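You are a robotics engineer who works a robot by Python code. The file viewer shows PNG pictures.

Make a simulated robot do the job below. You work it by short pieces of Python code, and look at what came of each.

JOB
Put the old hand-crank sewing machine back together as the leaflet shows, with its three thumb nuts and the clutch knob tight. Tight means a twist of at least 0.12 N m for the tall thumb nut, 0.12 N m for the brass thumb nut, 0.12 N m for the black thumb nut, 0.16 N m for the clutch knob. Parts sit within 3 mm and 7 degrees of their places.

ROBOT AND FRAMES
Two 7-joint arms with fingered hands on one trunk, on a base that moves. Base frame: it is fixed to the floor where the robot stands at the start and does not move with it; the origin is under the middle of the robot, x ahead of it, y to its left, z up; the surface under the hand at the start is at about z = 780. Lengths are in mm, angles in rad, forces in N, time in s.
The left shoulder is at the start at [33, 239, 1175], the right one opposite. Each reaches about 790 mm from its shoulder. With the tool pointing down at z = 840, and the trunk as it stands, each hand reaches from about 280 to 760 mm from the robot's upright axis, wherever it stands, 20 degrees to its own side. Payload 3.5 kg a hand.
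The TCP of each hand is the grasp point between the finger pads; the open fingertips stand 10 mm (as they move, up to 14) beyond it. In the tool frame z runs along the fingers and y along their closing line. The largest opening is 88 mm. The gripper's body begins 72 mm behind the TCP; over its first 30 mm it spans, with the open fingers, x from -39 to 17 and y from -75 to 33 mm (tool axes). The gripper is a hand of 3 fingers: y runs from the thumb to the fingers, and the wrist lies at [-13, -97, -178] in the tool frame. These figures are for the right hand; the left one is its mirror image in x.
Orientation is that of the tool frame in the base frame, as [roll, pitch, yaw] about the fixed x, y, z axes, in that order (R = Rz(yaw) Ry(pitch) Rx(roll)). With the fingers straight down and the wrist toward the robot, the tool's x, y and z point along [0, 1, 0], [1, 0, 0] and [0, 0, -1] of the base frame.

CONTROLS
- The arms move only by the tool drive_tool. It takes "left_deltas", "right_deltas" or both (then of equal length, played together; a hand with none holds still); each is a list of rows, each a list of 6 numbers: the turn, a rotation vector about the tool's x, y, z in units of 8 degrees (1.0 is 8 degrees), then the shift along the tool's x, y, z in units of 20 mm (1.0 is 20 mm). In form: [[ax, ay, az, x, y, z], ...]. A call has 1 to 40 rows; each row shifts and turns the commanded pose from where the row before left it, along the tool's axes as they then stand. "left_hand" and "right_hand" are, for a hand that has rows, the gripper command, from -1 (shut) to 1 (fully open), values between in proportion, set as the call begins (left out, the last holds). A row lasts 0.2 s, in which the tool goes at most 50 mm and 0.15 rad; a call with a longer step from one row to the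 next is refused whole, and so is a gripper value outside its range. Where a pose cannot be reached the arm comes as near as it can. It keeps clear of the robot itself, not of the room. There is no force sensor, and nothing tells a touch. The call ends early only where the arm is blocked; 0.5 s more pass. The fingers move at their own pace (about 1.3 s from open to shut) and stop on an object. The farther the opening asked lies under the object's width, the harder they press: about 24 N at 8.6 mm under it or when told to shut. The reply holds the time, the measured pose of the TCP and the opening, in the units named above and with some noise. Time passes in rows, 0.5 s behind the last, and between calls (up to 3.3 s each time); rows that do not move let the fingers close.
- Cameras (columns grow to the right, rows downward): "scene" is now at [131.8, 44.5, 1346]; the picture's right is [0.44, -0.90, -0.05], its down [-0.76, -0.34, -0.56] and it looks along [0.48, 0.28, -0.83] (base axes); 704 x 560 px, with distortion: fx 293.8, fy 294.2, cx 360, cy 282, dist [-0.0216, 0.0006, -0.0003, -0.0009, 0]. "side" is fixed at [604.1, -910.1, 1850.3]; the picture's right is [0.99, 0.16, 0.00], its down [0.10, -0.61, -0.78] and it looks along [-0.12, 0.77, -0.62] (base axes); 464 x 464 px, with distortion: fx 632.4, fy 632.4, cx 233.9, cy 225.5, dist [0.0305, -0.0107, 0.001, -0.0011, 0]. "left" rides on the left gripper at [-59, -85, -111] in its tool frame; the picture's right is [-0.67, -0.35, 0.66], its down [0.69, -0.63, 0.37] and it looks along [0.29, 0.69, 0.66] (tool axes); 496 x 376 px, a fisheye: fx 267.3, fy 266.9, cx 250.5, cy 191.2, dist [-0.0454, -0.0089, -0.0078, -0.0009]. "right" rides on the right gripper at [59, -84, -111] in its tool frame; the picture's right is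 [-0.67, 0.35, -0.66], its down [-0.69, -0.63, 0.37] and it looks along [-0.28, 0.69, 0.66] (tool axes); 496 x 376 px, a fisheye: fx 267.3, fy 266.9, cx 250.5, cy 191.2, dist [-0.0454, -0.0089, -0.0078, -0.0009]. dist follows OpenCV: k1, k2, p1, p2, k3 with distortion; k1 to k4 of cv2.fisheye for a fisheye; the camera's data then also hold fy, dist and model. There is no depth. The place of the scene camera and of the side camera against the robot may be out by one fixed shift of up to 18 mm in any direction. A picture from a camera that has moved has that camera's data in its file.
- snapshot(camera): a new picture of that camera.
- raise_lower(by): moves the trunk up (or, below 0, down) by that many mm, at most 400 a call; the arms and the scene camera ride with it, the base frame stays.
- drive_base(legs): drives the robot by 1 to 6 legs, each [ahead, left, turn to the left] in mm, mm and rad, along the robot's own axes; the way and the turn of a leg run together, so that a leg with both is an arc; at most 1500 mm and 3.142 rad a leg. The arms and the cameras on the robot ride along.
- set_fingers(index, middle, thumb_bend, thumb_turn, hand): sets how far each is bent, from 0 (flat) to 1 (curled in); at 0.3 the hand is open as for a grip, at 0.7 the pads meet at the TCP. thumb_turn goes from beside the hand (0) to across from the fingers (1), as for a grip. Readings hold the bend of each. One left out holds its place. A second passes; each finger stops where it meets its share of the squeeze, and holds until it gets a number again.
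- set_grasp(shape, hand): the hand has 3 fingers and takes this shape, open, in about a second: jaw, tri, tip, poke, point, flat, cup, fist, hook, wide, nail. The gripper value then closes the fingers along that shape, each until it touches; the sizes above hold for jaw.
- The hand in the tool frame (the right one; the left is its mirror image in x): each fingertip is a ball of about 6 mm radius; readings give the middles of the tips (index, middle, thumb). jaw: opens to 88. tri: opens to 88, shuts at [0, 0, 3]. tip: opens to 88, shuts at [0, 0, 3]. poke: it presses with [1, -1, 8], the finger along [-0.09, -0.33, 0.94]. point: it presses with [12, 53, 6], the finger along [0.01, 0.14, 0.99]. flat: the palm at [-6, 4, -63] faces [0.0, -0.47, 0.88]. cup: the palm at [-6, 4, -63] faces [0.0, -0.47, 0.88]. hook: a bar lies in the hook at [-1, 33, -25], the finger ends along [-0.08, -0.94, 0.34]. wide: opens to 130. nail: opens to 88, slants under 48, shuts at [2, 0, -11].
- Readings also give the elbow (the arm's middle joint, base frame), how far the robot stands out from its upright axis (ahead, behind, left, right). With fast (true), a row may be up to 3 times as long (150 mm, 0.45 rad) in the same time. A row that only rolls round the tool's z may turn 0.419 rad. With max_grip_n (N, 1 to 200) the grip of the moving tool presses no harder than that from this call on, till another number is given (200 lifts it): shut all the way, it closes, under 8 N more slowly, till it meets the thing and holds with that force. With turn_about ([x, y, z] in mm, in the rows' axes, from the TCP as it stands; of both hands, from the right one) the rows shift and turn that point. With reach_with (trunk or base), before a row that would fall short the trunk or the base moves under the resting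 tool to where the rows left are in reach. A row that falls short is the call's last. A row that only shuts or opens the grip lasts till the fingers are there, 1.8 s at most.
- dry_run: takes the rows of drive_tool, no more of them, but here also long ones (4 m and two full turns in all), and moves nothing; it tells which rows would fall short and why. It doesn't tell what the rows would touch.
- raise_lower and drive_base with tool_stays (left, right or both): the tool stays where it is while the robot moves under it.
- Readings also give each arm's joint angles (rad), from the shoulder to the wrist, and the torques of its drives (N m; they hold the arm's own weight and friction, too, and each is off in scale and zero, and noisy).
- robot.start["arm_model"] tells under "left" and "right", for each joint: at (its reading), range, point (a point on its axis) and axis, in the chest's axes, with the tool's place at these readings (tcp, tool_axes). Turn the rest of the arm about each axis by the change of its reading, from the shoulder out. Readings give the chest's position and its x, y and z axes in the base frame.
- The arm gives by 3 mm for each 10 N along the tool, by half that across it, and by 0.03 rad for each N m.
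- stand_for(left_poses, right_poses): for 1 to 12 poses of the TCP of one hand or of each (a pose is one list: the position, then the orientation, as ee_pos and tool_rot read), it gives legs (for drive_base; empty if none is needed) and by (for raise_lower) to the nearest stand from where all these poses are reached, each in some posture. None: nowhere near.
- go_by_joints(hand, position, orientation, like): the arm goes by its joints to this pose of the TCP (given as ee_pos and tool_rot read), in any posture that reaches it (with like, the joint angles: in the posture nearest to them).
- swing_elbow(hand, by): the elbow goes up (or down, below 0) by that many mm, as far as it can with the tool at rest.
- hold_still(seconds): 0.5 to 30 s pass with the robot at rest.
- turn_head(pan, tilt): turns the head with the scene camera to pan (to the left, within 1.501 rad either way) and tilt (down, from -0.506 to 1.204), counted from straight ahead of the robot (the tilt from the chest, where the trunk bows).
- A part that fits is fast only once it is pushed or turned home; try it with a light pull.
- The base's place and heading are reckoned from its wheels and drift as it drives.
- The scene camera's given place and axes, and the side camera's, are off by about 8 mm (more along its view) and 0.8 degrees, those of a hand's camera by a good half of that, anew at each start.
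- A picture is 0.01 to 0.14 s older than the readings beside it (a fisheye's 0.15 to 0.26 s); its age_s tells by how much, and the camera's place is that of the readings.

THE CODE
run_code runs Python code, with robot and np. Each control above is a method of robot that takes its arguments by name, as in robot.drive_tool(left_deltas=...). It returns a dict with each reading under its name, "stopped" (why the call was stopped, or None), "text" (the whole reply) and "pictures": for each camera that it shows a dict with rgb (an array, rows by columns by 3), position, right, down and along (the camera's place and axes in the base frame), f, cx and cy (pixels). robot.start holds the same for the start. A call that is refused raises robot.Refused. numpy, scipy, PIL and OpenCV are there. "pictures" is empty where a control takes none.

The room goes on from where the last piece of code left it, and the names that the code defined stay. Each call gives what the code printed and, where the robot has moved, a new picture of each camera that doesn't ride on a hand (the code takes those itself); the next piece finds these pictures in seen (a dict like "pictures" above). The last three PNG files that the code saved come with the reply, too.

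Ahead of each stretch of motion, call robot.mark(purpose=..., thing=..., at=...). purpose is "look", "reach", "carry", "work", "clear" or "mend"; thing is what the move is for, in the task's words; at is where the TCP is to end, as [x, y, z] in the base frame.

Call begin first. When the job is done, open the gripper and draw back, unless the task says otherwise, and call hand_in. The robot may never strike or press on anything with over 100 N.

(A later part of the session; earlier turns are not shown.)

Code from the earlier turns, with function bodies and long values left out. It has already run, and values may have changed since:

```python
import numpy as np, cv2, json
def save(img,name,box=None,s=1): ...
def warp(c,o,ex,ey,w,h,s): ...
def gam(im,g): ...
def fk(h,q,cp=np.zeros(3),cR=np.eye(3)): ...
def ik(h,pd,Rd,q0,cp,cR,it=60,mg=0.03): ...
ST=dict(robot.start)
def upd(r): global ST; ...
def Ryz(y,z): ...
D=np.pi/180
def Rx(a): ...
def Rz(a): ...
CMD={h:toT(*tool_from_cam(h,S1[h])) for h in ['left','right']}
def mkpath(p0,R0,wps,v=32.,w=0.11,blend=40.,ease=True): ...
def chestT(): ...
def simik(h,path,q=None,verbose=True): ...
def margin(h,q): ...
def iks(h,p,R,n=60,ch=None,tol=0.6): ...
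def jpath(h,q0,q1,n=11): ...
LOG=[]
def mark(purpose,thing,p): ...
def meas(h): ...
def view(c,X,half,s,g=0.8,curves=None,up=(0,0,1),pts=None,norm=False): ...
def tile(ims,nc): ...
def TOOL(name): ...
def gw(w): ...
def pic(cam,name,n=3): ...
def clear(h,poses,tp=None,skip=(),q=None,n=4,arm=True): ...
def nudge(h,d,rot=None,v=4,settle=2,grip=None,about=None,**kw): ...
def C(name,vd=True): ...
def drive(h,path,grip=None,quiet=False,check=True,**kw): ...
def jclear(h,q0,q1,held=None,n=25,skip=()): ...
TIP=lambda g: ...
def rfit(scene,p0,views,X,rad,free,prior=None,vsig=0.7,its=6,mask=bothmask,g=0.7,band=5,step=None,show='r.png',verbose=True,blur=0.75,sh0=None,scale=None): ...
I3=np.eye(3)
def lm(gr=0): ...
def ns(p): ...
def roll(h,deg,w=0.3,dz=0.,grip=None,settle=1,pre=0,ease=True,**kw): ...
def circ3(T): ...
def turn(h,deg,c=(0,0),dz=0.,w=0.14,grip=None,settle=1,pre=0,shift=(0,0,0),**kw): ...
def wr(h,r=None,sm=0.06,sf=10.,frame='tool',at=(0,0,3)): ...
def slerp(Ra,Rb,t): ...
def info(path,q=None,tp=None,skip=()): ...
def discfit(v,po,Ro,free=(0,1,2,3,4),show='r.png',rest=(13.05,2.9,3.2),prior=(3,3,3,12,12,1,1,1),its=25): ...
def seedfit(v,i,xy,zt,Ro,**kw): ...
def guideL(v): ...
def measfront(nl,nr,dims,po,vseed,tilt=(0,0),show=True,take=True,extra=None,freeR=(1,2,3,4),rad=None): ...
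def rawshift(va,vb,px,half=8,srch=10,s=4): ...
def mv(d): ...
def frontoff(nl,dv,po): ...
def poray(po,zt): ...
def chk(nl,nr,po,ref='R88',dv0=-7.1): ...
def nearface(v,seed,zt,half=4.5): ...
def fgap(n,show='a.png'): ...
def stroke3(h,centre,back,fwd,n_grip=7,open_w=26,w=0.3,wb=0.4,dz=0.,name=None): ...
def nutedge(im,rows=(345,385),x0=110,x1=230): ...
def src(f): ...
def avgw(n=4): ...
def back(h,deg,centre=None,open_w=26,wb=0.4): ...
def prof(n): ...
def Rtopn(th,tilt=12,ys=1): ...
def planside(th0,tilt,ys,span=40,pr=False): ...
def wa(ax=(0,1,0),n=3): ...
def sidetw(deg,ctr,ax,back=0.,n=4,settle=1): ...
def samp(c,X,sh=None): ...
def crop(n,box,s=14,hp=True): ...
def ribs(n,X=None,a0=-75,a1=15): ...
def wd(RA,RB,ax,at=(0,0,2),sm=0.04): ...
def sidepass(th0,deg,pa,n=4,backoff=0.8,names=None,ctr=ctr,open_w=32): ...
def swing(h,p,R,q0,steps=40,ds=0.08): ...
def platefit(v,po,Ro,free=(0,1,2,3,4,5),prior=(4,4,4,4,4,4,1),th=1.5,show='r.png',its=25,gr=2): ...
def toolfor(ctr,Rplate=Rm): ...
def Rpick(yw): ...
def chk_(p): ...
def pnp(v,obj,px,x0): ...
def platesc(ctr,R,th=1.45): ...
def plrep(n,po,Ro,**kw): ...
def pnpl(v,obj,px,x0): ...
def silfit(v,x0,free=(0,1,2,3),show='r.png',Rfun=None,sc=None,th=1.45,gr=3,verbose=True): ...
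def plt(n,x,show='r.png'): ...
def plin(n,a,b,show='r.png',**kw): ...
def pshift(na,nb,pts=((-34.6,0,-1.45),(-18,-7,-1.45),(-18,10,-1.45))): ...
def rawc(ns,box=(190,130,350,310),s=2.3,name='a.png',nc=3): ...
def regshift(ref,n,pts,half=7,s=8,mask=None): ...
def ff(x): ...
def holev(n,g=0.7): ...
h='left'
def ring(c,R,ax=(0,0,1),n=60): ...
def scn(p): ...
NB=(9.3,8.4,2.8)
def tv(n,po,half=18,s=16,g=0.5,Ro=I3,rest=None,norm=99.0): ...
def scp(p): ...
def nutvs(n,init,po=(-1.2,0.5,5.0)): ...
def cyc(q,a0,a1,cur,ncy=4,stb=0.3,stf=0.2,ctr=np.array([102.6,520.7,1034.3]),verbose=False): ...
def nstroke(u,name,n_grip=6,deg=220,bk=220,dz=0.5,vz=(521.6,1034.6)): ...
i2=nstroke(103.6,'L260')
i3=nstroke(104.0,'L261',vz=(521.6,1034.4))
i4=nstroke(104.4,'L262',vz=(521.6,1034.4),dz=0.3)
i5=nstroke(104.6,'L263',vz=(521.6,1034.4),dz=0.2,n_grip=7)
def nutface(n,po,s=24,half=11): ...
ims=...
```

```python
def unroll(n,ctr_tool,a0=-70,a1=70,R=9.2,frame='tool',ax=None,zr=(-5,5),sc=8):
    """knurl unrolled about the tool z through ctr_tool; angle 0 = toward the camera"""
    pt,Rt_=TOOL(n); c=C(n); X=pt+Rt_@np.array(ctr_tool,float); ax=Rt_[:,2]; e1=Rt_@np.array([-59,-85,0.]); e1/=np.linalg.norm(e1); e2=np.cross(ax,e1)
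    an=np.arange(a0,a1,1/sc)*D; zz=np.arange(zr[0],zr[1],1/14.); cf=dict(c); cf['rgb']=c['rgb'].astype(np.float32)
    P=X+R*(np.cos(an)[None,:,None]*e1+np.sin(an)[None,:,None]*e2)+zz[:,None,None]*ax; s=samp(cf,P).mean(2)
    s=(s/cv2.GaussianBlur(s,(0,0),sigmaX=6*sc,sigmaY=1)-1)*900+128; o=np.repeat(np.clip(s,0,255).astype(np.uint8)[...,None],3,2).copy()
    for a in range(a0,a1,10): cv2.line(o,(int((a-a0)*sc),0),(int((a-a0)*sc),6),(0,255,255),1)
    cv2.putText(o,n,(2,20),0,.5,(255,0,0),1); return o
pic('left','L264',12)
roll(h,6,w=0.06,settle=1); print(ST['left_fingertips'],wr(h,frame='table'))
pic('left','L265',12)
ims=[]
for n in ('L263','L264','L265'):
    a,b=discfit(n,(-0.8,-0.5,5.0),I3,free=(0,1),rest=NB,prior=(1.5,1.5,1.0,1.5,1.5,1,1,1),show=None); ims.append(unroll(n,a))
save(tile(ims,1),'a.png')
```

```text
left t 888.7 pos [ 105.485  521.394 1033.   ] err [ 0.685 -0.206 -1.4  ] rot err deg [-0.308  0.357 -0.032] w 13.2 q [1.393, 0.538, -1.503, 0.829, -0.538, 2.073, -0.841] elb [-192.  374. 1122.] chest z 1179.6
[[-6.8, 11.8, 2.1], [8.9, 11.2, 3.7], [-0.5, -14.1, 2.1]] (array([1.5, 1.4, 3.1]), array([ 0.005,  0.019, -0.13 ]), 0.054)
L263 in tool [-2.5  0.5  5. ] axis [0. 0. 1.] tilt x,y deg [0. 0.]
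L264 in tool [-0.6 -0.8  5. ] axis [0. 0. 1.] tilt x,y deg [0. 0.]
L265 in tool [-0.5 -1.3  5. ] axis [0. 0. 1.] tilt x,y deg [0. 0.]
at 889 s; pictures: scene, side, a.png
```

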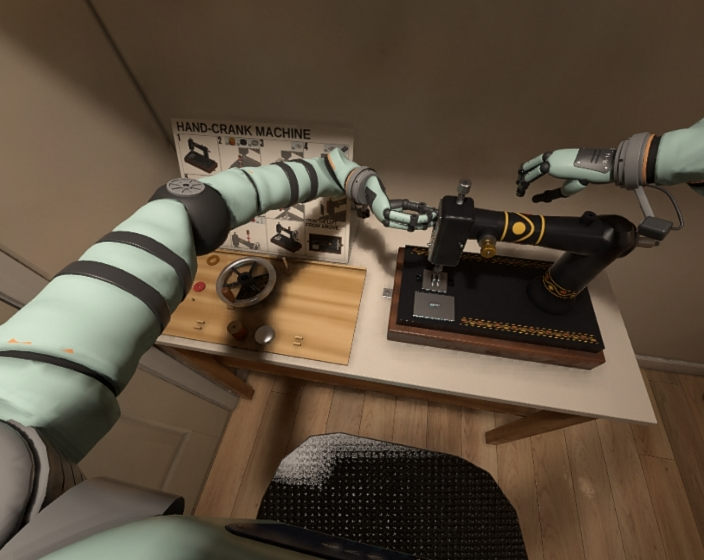

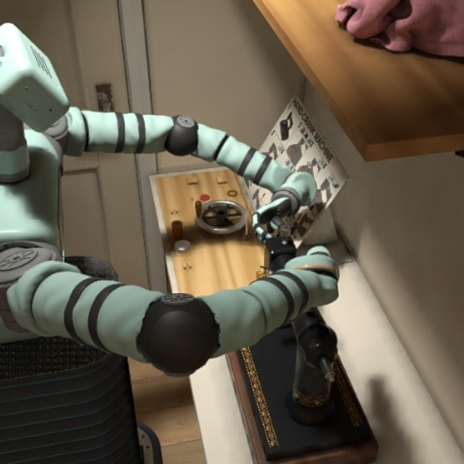

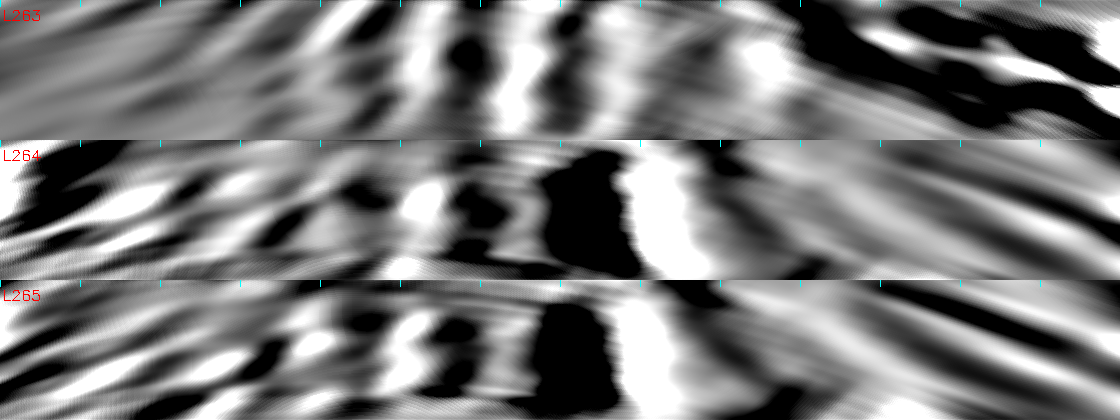

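```python
i6=nstroke(104.8,'L266',vz=(521.6,1034.4),dz=0.0,n_grip=9,bk=222,deg=216)
pic('left','L267',12)
ims=[]
for n in ('L265','L266','L267'):
    a,b=discfit(n,(-0.8,-0.5,5.0),I3,free=(0,1),rest=NB,prior=(1.5,1.5,1.0,1.5,1.5,1,1,1),show=None); ims.append(unroll(n,a))
save(tile(ims,1),'a.png')
ims=[nutface(n,po,s=16) for n,po in (('L263',(-2.3,0.6,5.3,0.5)),('L266',(-2,0.5,5.3,0.3)),('L264',(0,0,5,0.5)),('L267',(0,0,5,0.3)))]
save(tile(ims,4),'b.png')
```

```text
L266 in tool [-0.3 -0.4  5.3] axis [-0.028 -0.036  0.999] tilt x,y deg [-1.6 -2.1]
   back: err [-1.   5.9  0.9] q [1.752, 1.007, -1.885, 1.92, 2.452, 0.049, 1.628]
t 897.6 tips [[-8.0, 12.4, 3.8], [8.0, 24.3, 2.3], [0.0, -11.7, 1.7]] (array([9.94, 4.98]), 19.42) [-0.6  4.4  4.2] 
   -> [[-6.0, 7.9, 3.1], [7.4, 24.0, 2.6], [-4.1, -8.1, 1.3]] (array([16.86,  2.5 ]), 23.49) (array([-10.3,  -0.5,  -4.9]), array([-0.006,  0.001, -0.17 ]), 0.054) err [-3.7  0.  -4.1] q [1.386, 0.534, -1.536, 0.82, -0.475, 2.101, -0.794]
L265 in tool [-0.5 -1.3  5. ] axis [0. 0. 1.] tilt x,y deg [0. 0.]
L266 in tool [-0.8 -0.5  5. ] axis [0. 0. 1.] tilt x,y deg [0. 0.]
L267 in tool [-1.4 -4.3  5. ] axis [0. 0. 1.] tilt x,y deg [0. 0.]
L263 [-2.28  0.71  0.62  2.9   2.3 ] tan 0.92
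L266 [-1.74  0.02  0.13  2.9   2.3 ] tan 0.92
L264 [-0.55 -0.81  0.67  2.9   2.3 ] tan 0.92
L267 [-1.41 -4.2   0.3   2.9   2.3 ] tan 0.89
at 898 s; pictures: scene, side, a.png, b.png
```

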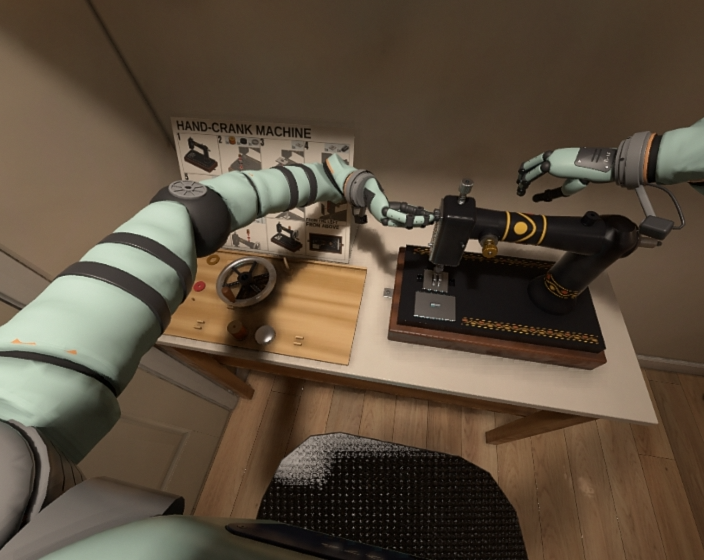

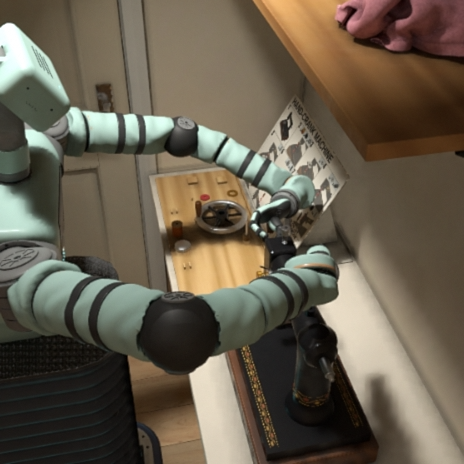

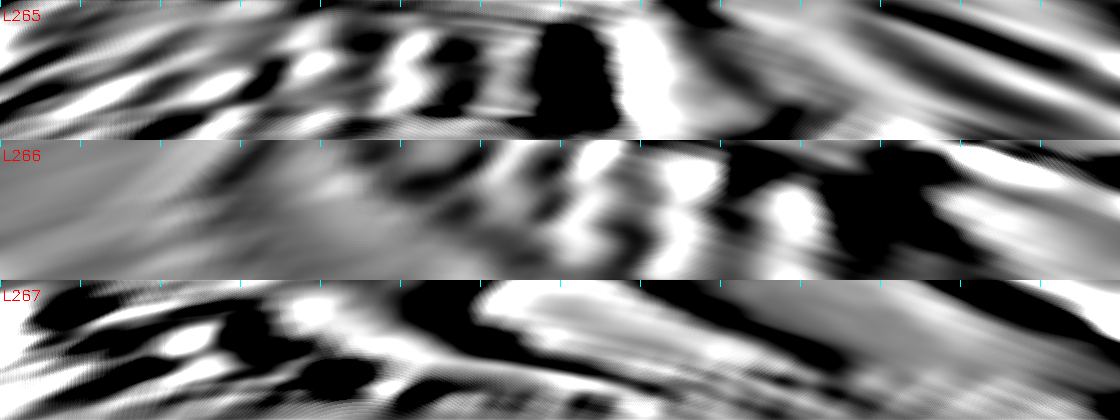

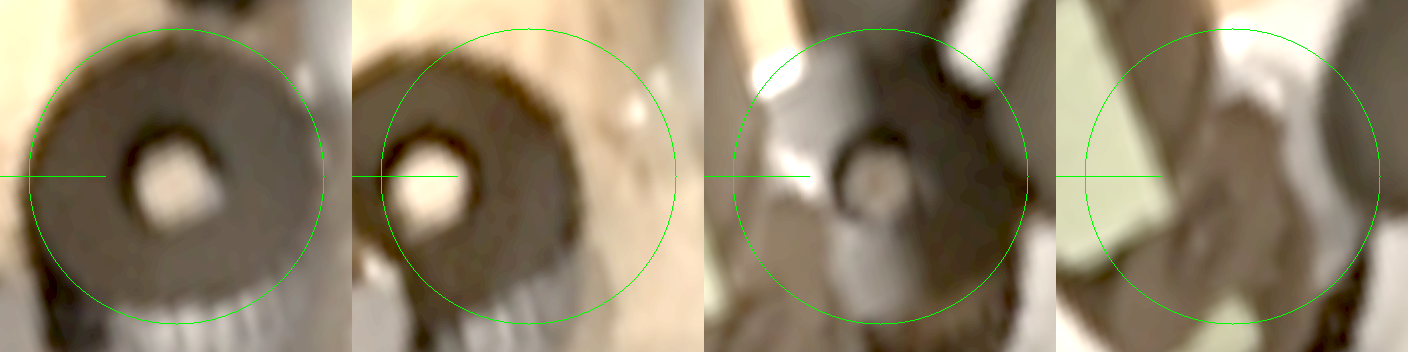

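```python
mark('mend','black thumb nut',[104.6,521.6,1034.4])
p,R=CMD[h]; c1=np.array([99.5,521.6,1034.4]); c2=np.array([104.6,521.6,1034.4])
a=-205*D; n=11; wts=np.ones(n+1); wts[0]=wts[-1]=0.5; wts[-2]=0.7; cum=np.cumsum(wts)/wts.sum()
path=[(c1,R),(c1,R)]+[(c1,R@Rz(a*c)) for c in cum]
drive(h,path+[path[-1]],grip=gw(25)); print(ST['left_fingertips'],wr(h,frame='table'))
pic('left','L268',8)
a,b=discfit('L268',(-1,0.5,10.5),I3,rest=NB,prior=(3,3,1.0,1.5,1.5,1,1,1))
save(tv('L268',[0,0.5,12],half=26,s=14,norm=97),'a.png')
```

```text
left t 900.8 pos [ 100.394  521.484 1033.9  ] err [ 0.894 -0.116 -0.5  ] rot err deg [-0.309  0.008 -0.015] w 27.7 q [1.766, 1.014, -1.944, 1.969, 2.299, 0.241, 1.52] elb [-291.  335. 1257.] chest z 1178.3
[[-8.0, 18.8, 3.0], [6.9, 19.6, 2.9], [0.0, -19.8, 2.0]] (array([-0.9, -0.3,  0.5]), array([ 0.008,  0.019, -0.016]), 0.055)
L268 in tool [-1.3  0.6 12.2] axis [-0.032 -0.061  0.998] tilt x,y deg [-1.8 -3.5]
at 901 s; pictures: scene, side, r.png, a.png
```

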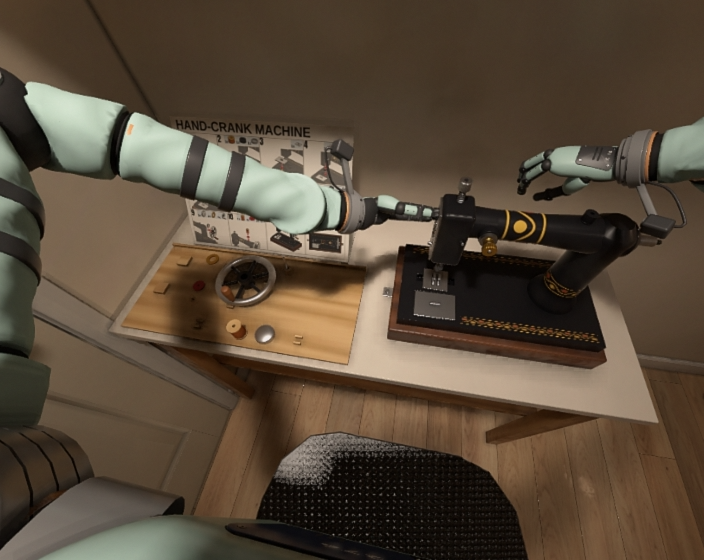

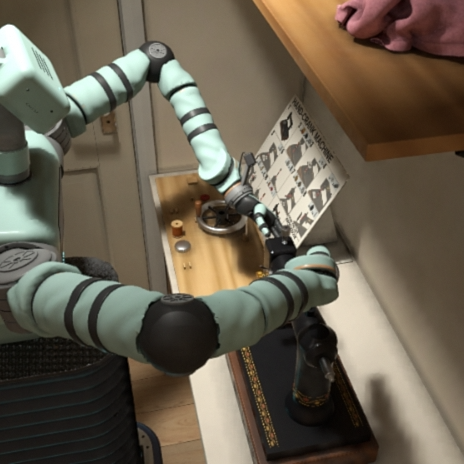

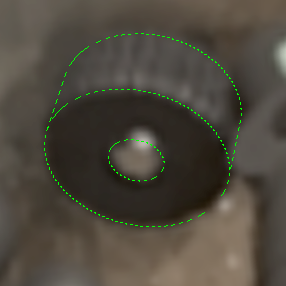

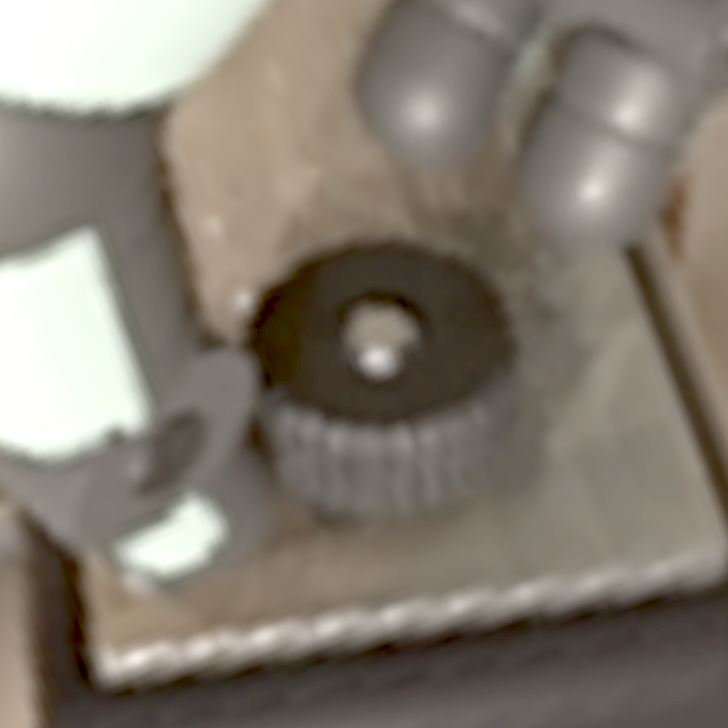

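```python
mark('work','black thumb nut',[105.4,522.2,1034.6])
nudge(h,[5.8,0.6,0.2],v=3,settle=1,quiet=True); print(wr(h,frame='table'),meas(h)[0]-CMD[h][0])
pic('left','L269',6); a,b=discfit('L269',(-0.5,0.3,5.5),I3,rest=NB,prior=(3,3,1.0,1.5,1.5,1,1,1))
save(tv('L269',[0,0.5,8],half=20,s=14,norm=97),'a.png')
```

```text
(array([-0.7, -0.6,  0.5]), array([0.006, 0.014, 0.02 ]), 0.055) [ 0.396 -0.244 -1.1  ]
L269 in tool [-1.7 -1.8  5.8] axis [-0.051 -0.057  0.997] tilt x,y deg [-2.9 -3.3]
at 902 s; pictures: scene, side, r.png, a.png
```

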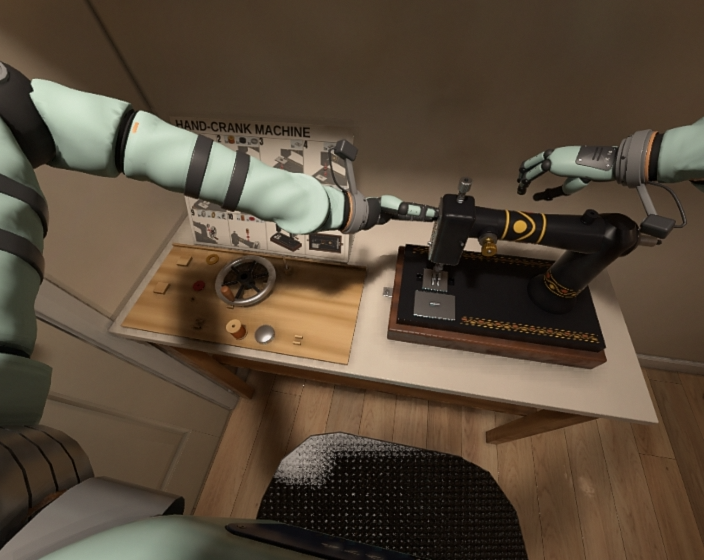

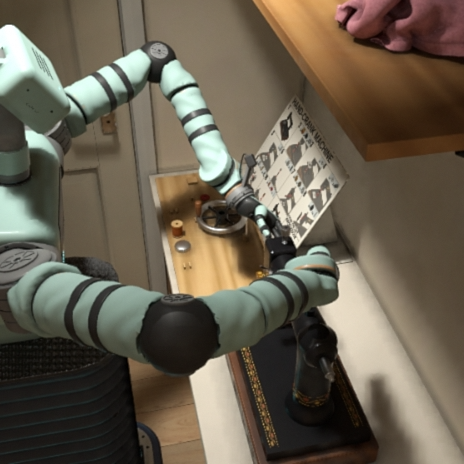

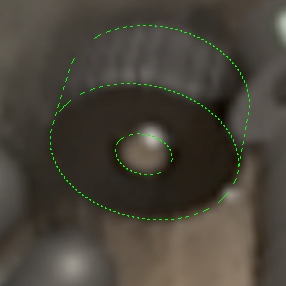

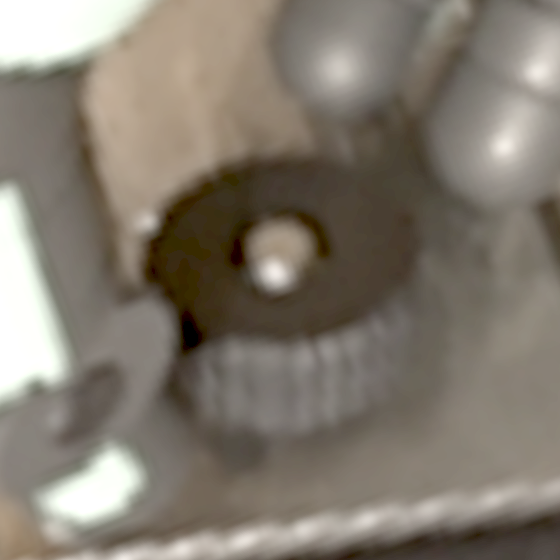

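```python
nudge(h,[0.3,0,1.4],settle=3,grip=-1,max_grip_n=7,quiet=True); A=ST['left_fingertips']; print(A,circ3(A),wr(h,frame='table'))
pic('left','L270',10)
if circ3(A)[1]<15.2 and circ3(A)[1]>13:
    p,R=CMD[h]
    turn(h,90,c=(0,0),w=0.2,settle=1,shift=(-0.6,-0.6,-1.3)); B=ST['left_fingertips']; print(B,circ3(B),wr(h,frame='table'))
    pic('left','L271',10)
    ims=[]
    for n in ('L269','L270','L271'):
        a,b=discfit(n,(-0.8,-0.5,5.6),I3,free=(0,1),rest=NB,prior=(1.5,1.5,1.0,1.5,1.5,1,1,1),show=None); ims.append(unroll(n,a))
    save(tile(ims,1),'a.png')
    save(tile([tv(n,[0,0.5,8],half=20,s=14,norm=97) for n in ('L270','L271')],2),'b.png')
```

```text
[[-6.5, 12.3, 3.4], [8.1, 13.3, 3.5], [0.1, -13.4, 1.7]] (array([1.63, 0.69]), 14.17) (array([-0.2,  1.1, -0.8]), array([-0.018, -0.028,  0.083]), 0.055)
left t 905.2 pos [ 105.463  519.908 1035.3  ] err [ 0.463 -1.692  0.6  ] rot err deg [-0.035  0.292 -0.005] w 13.9 q [1.363, 0.81, -1.81, 1.637, 1.133, 1.272, 0.438] elb [-273.  348. 1136.] chest z 1179.7
[[-8.0, 10.2, 3.0], [7.1, 12.8, 3.5], [-1.0, -13.0, 2.2]] (array([1.46, 0.4 ]), 13.62) (array([ 0.3, -1.9,  2.5]), array([-0.005,  0.003, -0.071]), 0.053)
L269 in tool [-2.1 -1.6  5.6] axis [0. 0. 1.] tilt x,y deg [0. 0.]
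L270 in tool [-0.3 -0.6  5.6] axis [0. 0. 1.] tilt x,y deg [0. 0.]
L271 in tool [ 1.4 -1.6  5.6] axis [0. 0. 1.] tilt x,y deg [0. 0.]
at 905 s; pictures: scene, side, a.png, b.png
```

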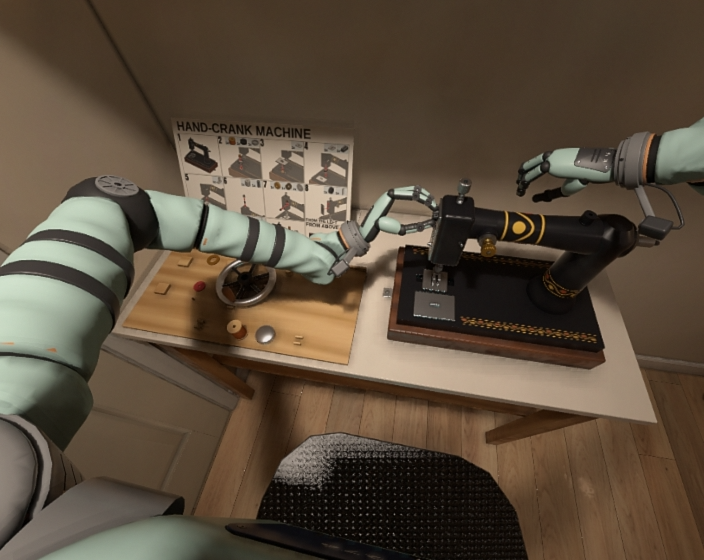

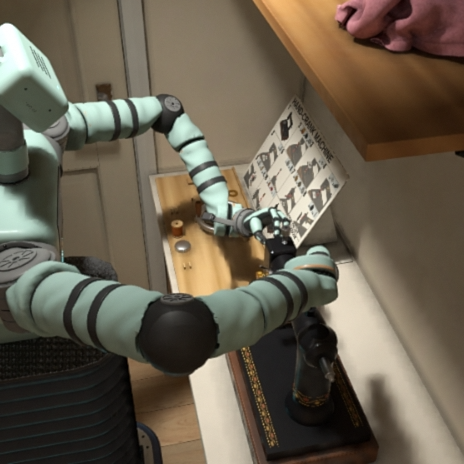

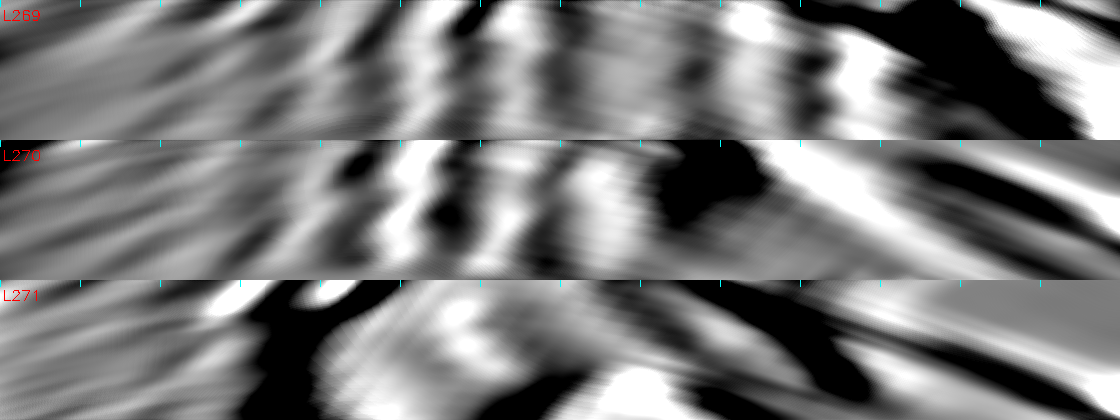

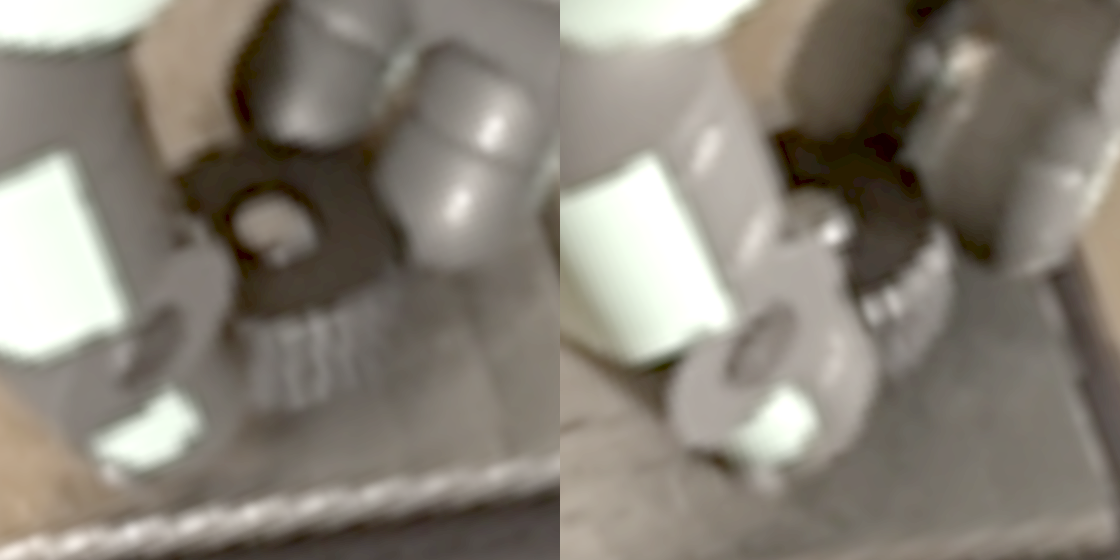

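```python
def Rblk(th,tilt=15):
    return Rx(th*D)@Ryz(np.array([0,1.,0]),np.array([np.sin(tilt*D),0,-np.cos(tilt*D)]))
NC=np.array([109.5,521.3,1035.0])
print(TIP(30))
p,R=CMD[h]
for th0,th1 in ((-15,45),(0,70),(20,90)):
    Ra=Rblk(th0); pa=NC-Ra[:,2]*3
    wps=[(p+[-28,0,0],R,10),(pa-Ra[:,2]*22+[-22,0,0],slerp(R,Ra,0.7)),(pa-Ra[:,2]*16+[-2,0,0],Ra),(pa,Ra,5)]
    path=mkpath(p,R,wps,v=20,w=0.12)
    print(th0,th1); qe=info(path[4:],tp=TIP(44),q=simik(h,path[:4],verbose=False)[-1][0],skip=('pinhi',))
    tw=[(NC-Rblk(t)[:,2]*3,Rblk(t)) for t in np.linspace(th0,th1,10)]
    q2=info(tw,q=qe,tp=TIP(28),skip=('pinhi',))
    q3=info(tw[::-1],q=q2)
```

```text
[[0, 15.0, 3.5], [7, -2.4, -48], [0, -15.0, 2.5]]
-15 45
18 ok True [ 2.54  0.39 -2.53  1.69  2.8  -0.36  0.98] mg 0.03 (row 10, q5) min|q6| 0.06 elb [ -69.  293. 1416.]
clear: [('head', (5.4, 'index', 17)), ('arm', (31.4, 'index', 17)), ('topstud', (36.6, 'index', 15)), ('guide', (50.3, 'thumb', 17))] | IK fail [] q end [ 2.537  0.391 -2.533  1.695  2.8   -0.356  0.984] mg 0.03
10 ok True [ 1.8   0.64 -1.87  2.17  0.65 -1.95  2.97] mg 0.03 (row 1, q3) min|q6| 0.21 elb [-186.  380. 1244.]
clear: [('head', (5.4, 'index', 9)), ('topstud', (27.4, 'index', 9)), ('arm', (28.5, 'thumb', 9)), ('guide', (46.8, 'thumb', 9))] | IK fail [] q end [ 1.797  0.642 -1.868  2.171  0.652 -1.951  2.965] mg 0.03
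10 ok True [ 2.02  0.75 -1.76  1.71  1.87 -1.05  1.82] mg 0.04 (row 0, q7) min|q6| 1.03 elb [-196.  357. 1317.]
0 70
17 ok False [ 2.55  0.45 -2.45  1.9   1.23 -0.37  2.48] mg 0.03 (row 8, q5) min|q6| 0.01 elb [ -83.  290. 1423.]
clear: [('head', (5.4, 'index', 16)), ('arm', (32.4, 'index', 16)), ('topstud', (33.9, 'index', 16)), ('guide', (47.6, 'thumb', 16))] | IK fail [9, 10, 11] q end [ 2.546  0.448 -2.448  1.898  1.229 -0.368  2.479] mg 0.03
10 ok True [ 1.52  0.56 -1.87  2.03  0.23 -2.29  2.97] mg 0.03 (row 3, q7) min|q6| 0.37 elb [-188.  381. 1154.]
clear: [('head', (5.4, 'index', 9)), ('topstud', (27.2, 'index', 7)), ('arm', (27.9, 'thumb', 9)), ('guide', (44.7, 'thumb', 9))] | IK fail [] q end [ 1.522  0.558 -1.873  2.034  0.227 -2.288  2.972] mg 0.03
10 ok True [ 1.9   0.8  -1.63  1.92  1.42 -1.21  2.18] mg 0.03 (row 0, q7) min|q6| 1.21 elb [-217.  361. 1290.]
20 90
16 ok False [ 2.4   0.48 -2.54  2.18  2.83  1.13 -0.21] mg 0.03 (row 8, q5) min|q6| 0.91 elb [-104.  321. 1391.]
clear: [('head', (5.4, 'index', 15)), ('topstud', (30.4, 'index', 15)), ('arm', (31.2, 'thumb', 15)), ('guide', (45.3, 'thumb', 15))] | IK fail [9, 10, 11, 12, 13, 14, 15] q end [ 2.403  0.483 -2.536  2.179  2.832  1.129 -0.21 ] mg 0.03
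10 ok False [ 1.14  0.54 -1.62  1.81  1.25  1.98 -1.83] mg 0.03 (row 0, q3) min|q6| 1.13 elb [-214.  341. 1049.]
clear: [('head', (5.4, 'index', 9)), ('topstud', (27.3, 'index', 5)), ('arm', (27.7, 'thumb', 8)), ('pinlo', (41.8, 'thumb', 9))] | IK fail [0] q end [ 1.137  0.539 -1.622  1.807  1.251  1.985 -1.83 ] mg 0.03
10 ok True [ 1.11  0.54 -0.88  2.09  2.8   1.93 -2.36] mg 0.03 (row 8, q5) min|q6| 1.80 elb [-217.  346. 1062.]
at 905 s; pictures: none, as the robot has not moved
```

```python
qn=np.array(ST['left_joint angles'])
for th0,th1 in ((-10,50),(10,70),(30,90)):
    Ra=Rblk(th0); pa=NC-Ra[:,2]*3
    print('---',th0,th1)
    for q_,pts in iks(h,pa,Ra,n=50,tol=0.5)[:10]:
        tw=[(NC-Rblk(t)[:,2]*3,Rblk(t)) for t in np.linspace(th0,th1,10)]
        s=simik(h,tw,q_,verbose=False); mg=min(margin(h,o[0]).min() for o in s)
        print(q_.round(2),'elb',pts[3].round(),'->',s[-1][0].round(2),'ok',all(o[1] for o in s),'mg %.2f'%mg,'minq6 %.2f'%min(abs(o[0][5]) for o in s),'dist %.2f'%np.abs(q_-qn).max())
```

```text
--- -10 50
[ 1.5   0.69 -1.09  1.78  1.63 -1.68  2.01] elb [-223.  374. 1182.] -> [ 1.29  0.66 -1.43  2.16  0.28 -1.9   2.45] ok True mg 0.34 minq6 1.67 dist 2.95
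[ 1.69  0.76 -1.35  1.79 -2.3   1.43 -1.97] elb [-224.  371. 1237.] -> [ 2.74 -0.29 -2.54  2.1  -2.83  1.51 -0.09] ok False mg 0.03 minq6 0.93 dist 3.44
[ 1.08  0.23 -0.45  1.76  1.51 -2.45  2.01] elb [-139.  345. 1035.] -> [ 0.85  0.49 -1.01  2.15 -0.01 -1.63  1.87] ok True mg 0.35 minq6 1.63 dist 3.72
[ 2.49  0.49 -2.41  1.77 -1.27  0.38 -1.7 ] elb [ -98.  302. 1413.] -> [ 2.74 -0.29 -2.54  2.1  -2.83  1.51 -0.09] ok False mg 0.03 minq6 0.21 dist 2.40
[ 0.97 -0.33  0.03  1.75  1.01 -2.74  1.6 ] elb [ -2. 280. 999.] -> [ 0.69  0.36 -0.85  2.14 -0.12 -1.48  1.61] ok True mg 0.08 minq6 1.48 dist 4.01
[ 1.02  0.07 -0.31  1.76  2.42  2.62  2.95] elb [-101.  328. 1012.] -> [ 0.18 -0.37 -0.38  2.15  2.58  0.9   2.97] ok False mg 0.03 minq6 0.90 dist 2.51
[ 0.97 -0.36  0.06  1.75  1.76  2.71  2.36] elb [   6.  276. 1001.] -> [ 0.18 -0.37 -0.38  2.15  2.58  0.9   2.97] ok False mg 0.03 minq6 0.90 dist 1.93
[ 2.57  0.39 -2.54  1.77  2.43 -0.24  1.29] elb [ -66.  286. 1422.] -> [ 1.73  0.63 -1.86  2.16  0.58 -2.05  2.97] ok True mg 0.03 minq6 0.21 dist 1.51
[ 1.1   0.27 -0.48  1.76  2.83  2.41 -2.96] elb [-147.  348. 1041.] -> [ 0.6   0.28 -0.77  2.14  2.18  1.4  -2.48] ok True mg 0.03 minq6 1.40 dist 3.40
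--- 10 70
[ 1.09  0.46 -0.74  2.01  1.13 -2.05  1.98] elb [-198.  346. 1051.] -> [ 0.97  0.57 -1.32  2.04 -0.43 -1.67  2.22] ok True mg 0.35 minq6 1.67 dist 3.32
[ 1.63  0.78 -1.37  2.02  1.2  -1.53  2.28] elb [-234.  370. 1220.] -> [ 1.39  0.59 -1.74  2.04  0.03 -2.14  2.76] ok True mg 0.24 minq6 1.53 dist 2.81
[ 0.75 -0.24 -0.23  1.99  0.59 -2.21  1.26] elb [-35. 250. 954.] -> [ 0.52  0.33 -0.88  2.02 -0.81 -1.08  1.7 ] ok True mg 0.17 minq6 1.08 dist 3.48
[ 2.51  0.47 -2.39  2.01  0.9  -0.66  2.9 ] elb [ -91.  297. 1417.] -> [ 1.52  0.56 -1.87  2.03  0.23 -2.29  2.97] ok True mg 0.03 minq6 0.66 dist 2.46
[ 0.73 -0.36 -0.15  1.98  2.09  2.16  2.73] elb [ -3. 232. 958.] -> [ 0.03 -0.37 -0.4   2.04  2.83  0.25  2.97] ok False mg 0.03 minq6 0.25 dist 2.29
--- 30 90
[ 0.64  0.05 -0.53  2.13  0.3  -1.77  1.28] elb [-117.  243.  928.] -> [ 0.56  0.36 -0.97  1.8  -1.39 -1.13  2.2 ] ok True mg 0.36 minq6 1.07 dist 3.04
[ 1.12  0.59 -1.02  2.15  0.67 -1.86  2.1 ] elb [-229.  345. 1066.] -> [ 1.05  0.54 -1.53  1.81 -0.71 -1.86  2.53] ok True mg 0.34 minq6 1.78 dist 3.13
[ 1.    0.5  -0.89  2.14  2.56  1.87 -2.4 ] elb [-215.  328. 1027.] -> [ 0.76  0.47 -1.2   1.8   1.21  1.43 -1.67] ok True mg 0.31 minq6 1.41 dist 2.84
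[ 2.08  0.65 -2.    2.15  0.83 -1.53  2.94] elb [-167.  360. 1323.] -> [ 1.38  0.49 -1.89  1.8  -0.14 -2.37  2.97] ok True mg 0.03 minq6 1.53 dist 2.80
[ 2.43  0.39 -2.36  2.14  0.78 -1.29 -2.96] elb [ -72.  314. 1392.] -> [ 1.57  0.4  -2.11  1.8   0.46 -2.83 -2.78] ok True mg 0.03 minq6 1.29 dist 3.40
[ 0.45 -0.37 -0.33  2.11  0.05 -1.56  0.74] elb [-11. 170. 921.] -> [ 0.3   0.1  -0.66  1.78 -1.96 -0.68  2.27] ok True mg 0.03 minq6 0.23 dist 2.83
[ 0.45 -0.37 -0.33  2.11  2.28  1.56  2.96] elb [-11. 170. 921.] -> [ 0.01 -0.37 -0.43  1.95  2.83 -0.12  2.97] ok False mg 0.03 minq6 0.00 dist 2.52
[ 0.63  0.03 -0.52  2.12  2.34  1.76 -2.97] elb [-113.  240.  927.] -> [ 0.35  0.16 -0.72  1.79  0.93  0.77 -1.32] ok True mg 0.03 minq6 0.56 dist 3.41
[ 1.51  0.73 -1.42  2.16  2.83  1.77 -1.76] elb [-233.  371. 1180.] -> [ 1.31  0.51 -1.82  1.8   1.23  2.26 -1.91] ok True mg 0.03 minq6 1.77 dist 2.20
at 905 s; pictures: none, as the robot has not moved
```

```python
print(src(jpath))
p,R=CMD[h]; cp,cR=chestT()
for back_ in (40,70):
  qs,_,_=ik(h,p+[-back_,0,10],R,qn,cp,cR)
  for th0 in (0,15):
    Ra=Rblk(th0); pa=NC-Ra[:,2]*3; ph=pa-Ra[:,2]*28+[-12,0,0]
    for like in ([1.5,0.69,-1.09,1.78,1.63,-1.68,2.01],[1.09,0.46,-0.74,2.01,1.13,-2.05,1.98],[1.8,0.8,-1.5,1.9,1.5,-1.3,2.2]):
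        qt,ok,pts=ik(h,ph,Ra,np.array(like),cp,cR)
        P=np.array([fk(h,qs*(1-t)+qt*t,cp,cR)[0] for t in np.linspace(0,1,9)])
        print(back_,th0,qt.round(2),jclear(h,qs,qt),P.min(0).round(),P.max(0).round())
```

```text
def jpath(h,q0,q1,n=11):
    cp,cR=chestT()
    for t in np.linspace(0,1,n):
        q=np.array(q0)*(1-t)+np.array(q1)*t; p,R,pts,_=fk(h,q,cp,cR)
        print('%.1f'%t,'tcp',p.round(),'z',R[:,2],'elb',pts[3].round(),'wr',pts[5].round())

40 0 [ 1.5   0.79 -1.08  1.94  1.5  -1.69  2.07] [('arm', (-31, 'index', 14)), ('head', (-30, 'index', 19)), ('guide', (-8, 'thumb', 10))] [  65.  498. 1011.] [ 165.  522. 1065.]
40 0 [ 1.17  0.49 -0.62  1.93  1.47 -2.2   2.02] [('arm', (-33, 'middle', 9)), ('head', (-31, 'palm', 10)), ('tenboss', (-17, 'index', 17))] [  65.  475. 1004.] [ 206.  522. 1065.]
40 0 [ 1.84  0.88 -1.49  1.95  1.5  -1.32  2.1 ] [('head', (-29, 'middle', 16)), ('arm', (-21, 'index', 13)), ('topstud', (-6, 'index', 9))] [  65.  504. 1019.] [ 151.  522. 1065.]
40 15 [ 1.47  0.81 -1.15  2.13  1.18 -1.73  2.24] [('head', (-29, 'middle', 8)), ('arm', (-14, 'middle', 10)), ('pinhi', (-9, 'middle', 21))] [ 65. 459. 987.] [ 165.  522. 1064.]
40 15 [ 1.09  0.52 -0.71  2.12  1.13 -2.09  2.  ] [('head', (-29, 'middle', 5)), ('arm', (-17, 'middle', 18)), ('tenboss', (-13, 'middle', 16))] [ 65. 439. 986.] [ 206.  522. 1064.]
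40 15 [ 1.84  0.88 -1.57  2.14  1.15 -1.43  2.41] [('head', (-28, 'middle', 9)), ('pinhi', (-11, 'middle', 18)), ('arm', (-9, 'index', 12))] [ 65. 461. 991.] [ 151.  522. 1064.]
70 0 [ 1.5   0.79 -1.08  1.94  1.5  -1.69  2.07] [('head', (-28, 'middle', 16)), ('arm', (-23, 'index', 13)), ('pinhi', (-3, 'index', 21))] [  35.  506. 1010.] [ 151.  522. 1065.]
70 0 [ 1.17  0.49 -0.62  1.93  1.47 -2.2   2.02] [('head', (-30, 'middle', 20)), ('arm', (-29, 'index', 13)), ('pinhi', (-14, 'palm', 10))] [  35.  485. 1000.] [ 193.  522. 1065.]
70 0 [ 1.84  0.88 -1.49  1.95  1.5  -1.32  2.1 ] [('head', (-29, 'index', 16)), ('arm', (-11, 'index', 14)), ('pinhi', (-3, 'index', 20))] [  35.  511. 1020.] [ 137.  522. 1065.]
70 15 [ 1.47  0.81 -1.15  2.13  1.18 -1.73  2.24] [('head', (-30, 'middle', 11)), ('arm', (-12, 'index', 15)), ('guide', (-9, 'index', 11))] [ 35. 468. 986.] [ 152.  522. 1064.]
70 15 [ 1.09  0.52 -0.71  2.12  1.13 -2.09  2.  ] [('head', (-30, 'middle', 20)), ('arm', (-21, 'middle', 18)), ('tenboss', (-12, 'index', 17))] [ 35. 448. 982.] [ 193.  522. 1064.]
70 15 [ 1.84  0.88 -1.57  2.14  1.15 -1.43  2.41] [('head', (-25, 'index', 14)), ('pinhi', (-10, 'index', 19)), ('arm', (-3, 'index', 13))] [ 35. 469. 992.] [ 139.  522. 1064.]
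at 905 s; pictures: none, as the robot has not moved
```

```python
p,R=CMD[h]
def sidepath(th0,thm,tilt=15):
    Ra=Rblk(th0,tilt); pa=NC-Ra[:,2]*3; Rmid=Rblk(thm,52)
    wps=[(p+[-22,0,0],R,10),(NC-Rmid[:,2]*36+[-8,0,0],Rmid),(pa-Ra[:,2]*20+[-3,0,0],Ra),(pa,Ra,5)]
    return mkpath(p,R,wps,v=20,w=0.1)
for th0 in (45,55,65):
  for thm in (45,65,85):
    path=sidepath(th0,thm); s=simik(h,path,verbose=False); qe=s[-1][0]
    tw=[(NC-Rblk(t)[:,2]*3,Rblk(t)) for t in np.linspace(th0,th0+48,10)]
    s2=simik(h,tw+tw[::-1]+tw+tw[::-1],qe,verbose=False)
    f=lambda s:'ok %s mg %.2f q6 %.2f'%(all(o[1] for o in s),min(margin(h,o[0]).min() for o in s),min(abs(o[0][5]) for o in s))
    print(th0,thm,len(path),f(s),qe.round(2),'|',f(s2),s2[9][0].round(2),s2[9][2][3].round(),s2[-1][0].round(2))
```

```text
45 45 22 ok True mg 0.23 q6 1.07 [ 1.74  0.66 -1.82  2.17  2.5   1.95 -1.5 ] | ok True mg 0.03 q6 1.95 [ 1.49  0.42 -2.04  1.76  1.08  2.66 -2.09] [-155.  380. 1128.] [ 1.86  0.62 -1.93  2.17  2.56  1.95 -1.37]
45 65 24 ok True mg 0.24 q6 1.18 [ 1.47  0.69 -1.55  2.17  2.39  1.92 -1.77] | ok True mg 0.34 q6 1.92 [ 1.25  0.51 -1.77  1.76  1.18  2.19 -1.89] [-198.  357. 1074.] [ 1.56  0.69 -1.64  2.17  2.42  1.94 -1.69]
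45 85 28 ok True mg 0.25 q6 1.27 [ 1.27  0.66 -1.35  2.17  2.33  1.87 -1.96] | ok True mg 0.34 q6 1.87 [ 1.07  0.53 -1.56  1.76  1.19  1.91 -1.79] [-216.  331. 1033.] [ 1.28  0.66 -1.36  2.17  2.33  1.87 -1.95]
55 45 22 ok True mg 0.24 q6 1.07 [ 1.59  0.63 -1.78  2.14  2.14  2.1  -1.7 ] | ok True mg 0.37 q6 2.10 [ 1.29  0.45 -1.87  1.61  0.96  2.39 -1.96] [-178.  362. 1076.] [ 1.72  0.59 -1.9   2.14  2.19  2.15 -1.59]
55 65 23 ok True mg 0.27 q6 1.18 [ 1.31  0.65 -1.5   2.14  2.07  1.94 -1.89] | ok True mg 0.37 q6 1.94 [ 1.1   0.48 -1.63  1.61  0.98  2.04 -1.79] [-202.  336. 1034.] [ 1.32  0.65 -1.51  2.14  2.08  1.95 -1.89]
55 85 27 ok True mg 0.29 q6 1.28 [ 1.11  0.62 -1.31  2.14  2.05  1.8  -2.01] | ok True mg 0.37 q6 1.71 [ 0.96  0.48 -1.46  1.61  0.96  1.83 -1.68] [-211.  313. 1004.] [ 1.07  0.6  -1.27  2.14  2.05  1.77 -2.04]
65 45 23 ok True mg 0.27 q6 1.07 [ 1.42  0.61 -1.72  2.08  1.83  2.12 -1.84] | ok True mg 0.43 q6 2.12 [ 1.16  0.42 -1.73  1.44  0.78  2.26 -1.85] [-180.  344. 1041.] [ 1.44  0.61 -1.74  2.08  1.83  2.14 -1.83]
65 65 23 ok True mg 0.32 q6 1.18 [ 1.16  0.61 -1.46  2.08  1.81  1.87 -1.92] | ok True mg 0.43 q6 1.82 [ 1.01  0.43 -1.52  1.44  0.76  2.01 -1.69] [-193.  322. 1009.] [ 1.13  0.61 -1.43  2.08  1.81  1.84 -1.94]
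65 85 26 ok True mg 0.35 q6 1.29 [ 0.98  0.58 -1.29  2.08  1.82  1.69 -1.98] | ok True mg 0.44 q6 1.58 [ 0.91  0.42 -1.38  1.44  0.72  1.84 -1.59] [-197.  302.  986.] [ 0.92  0.56 -1.22  2.08  1.82  1.62 -2.  ]
at 905 s; pictures: none, as the robot has not moved
```

```python
p,R=CMD[h]; th0=50; Ra=Rblk(th0); pa=NC-Ra[:,2]*3; Rmid=Rblk(65,52); pm=NC-Rmid[:,2]*36+[-8,0,0]
tw=[(NC-Rblk(t)[:,2]*3,Rblk(t)) for t in np.linspace(th0,th0+50,10)]
p1=[(p,R)]*2+mkpath(p,R,[(p+[-22,0,0],R,10),(pm,Rmid)],v=20,w=0.11)
ph=pa-Ra[:,2]*18+[-2.5,0,0]
p2=mkpath(pm,Rmid,[(ph,Ra)],v=20,w=0.11)
q1=info(p1); clear(h,p1[-1:],tp=TIP(100),q=q1); q2=info(p2,q=q1,tp=TIP(60)); q3=info(tw,q=q2,tp=TIP(28),skip=('pinhi',)); clear(h,tw,tp=TIP(28),q=q2,skip=('pinhi','head'),n=6)
mark('reach','black thumb nut',pa)
drive(h,p1,grip=gw(27))
upd(robot.set_grasp(shape='tip',hand='left'))
drive(h,p2+[p2[-1]]*2,grip=gw(30)); print(ST['left_fingertips'])
pic('left','L272',8); pic('scene','S37',8)
save(tile([view('L272',NC,30,10,norm=97),view('S37',[105,521,1034],30,10)],2),'a.png')
```

```text
13 ok True [ 1.24  0.99 -1.67  2.08  1.58  1.25 -0.74] mg 0.44 (row 12, q4) min|q6| 1.18 elb [-322.  315. 1135.]
clear: [('head', (42.8, 'thumb', 0)), ('pinhi', (54.6, 'thumb', 0)), ('pinlo', (56.9, 'thumb', 0)), ('topstud', (60.9, 'index', 0))] | IK fail [] q end [ 1.244  0.994 -1.666  2.076  1.582  1.249 -0.735] mg 0.44
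9 ok True [ 1.4   0.7  -1.52  2.24  2.21  2.01 -1.89] mg 0.26 (row 5, q4) min|q6| 1.26 elb [-233.  367. 1142.]
clear: [('head', (15.1, 'thumb', 8)), ('pinhi', (26.1, 'thumb', 8)), ('topstud', (34.1, 'index', 8)), ('arm', (42.5, 'thumb', 8))] | IK fail [] q end [ 1.403  0.695 -1.522  2.235  2.208  2.01  -1.887] mg 0.26
10 ok True [ 1.16  0.49 -1.69  1.66  1.04  2.11 -1.83] mg 0.35 (row 0, q4) min|q6| 1.95 elb [-200.  344. 1048.]
clear: [('head', (5.4, 'index', 9)), ('topstud', (27.3, 'index', 1)), ('arm', (27.7, 'thumb', 6)), ('bed', (34.3, 'wrist', 9))] | IK fail [] q end [ 1.159  0.492 -1.69   1.659  1.043  2.108 -1.832] mg 0.35
clear: [('topstud', (27.3, 'index', 1)), ('arm', (27.7, 'thumb', 6)), ('bed', (34.3, 'wrist', 9)), ('pinlo', (37.4, 'thumb', 9)), ('wood', (39.2, 'wrist', 9)), ('guide', (44.4, 'thumb', 6))] | IK fail [] q end [ 1.159  0.492 -1.69   1.659  1.043  2.108 -1.832] mg 0.35
left t 909.0 pos [  73.597  498.945 1044.1  ] err [ 0.466 -2.268 -0.267] rot err deg [-0.272  0.096  0.172] w 26.8 q [1.271, 0.991, -1.689, 2.094, 1.599, 1.276, -0.763] elb [-326.  316. 1137.] chest z 1178.0
left t 913.0 pos [ 103.239  504.831 1047.2  ] err [ 1.674 -0.93  -0.839] rot err deg [-0.28   0.066 -0.068] w 29.7 q [1.443, 0.684, -1.56, 2.234, 2.213, 2.04, -1.869] elb [-229.  367. 1155.] chest z 1180.8
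[[0.4, 21.4, 2.8], [7.0, -3.0, -38.6], [-0.1, -23.0, 2.8]]
at 913 s; pictures: scene, side, a.png
```

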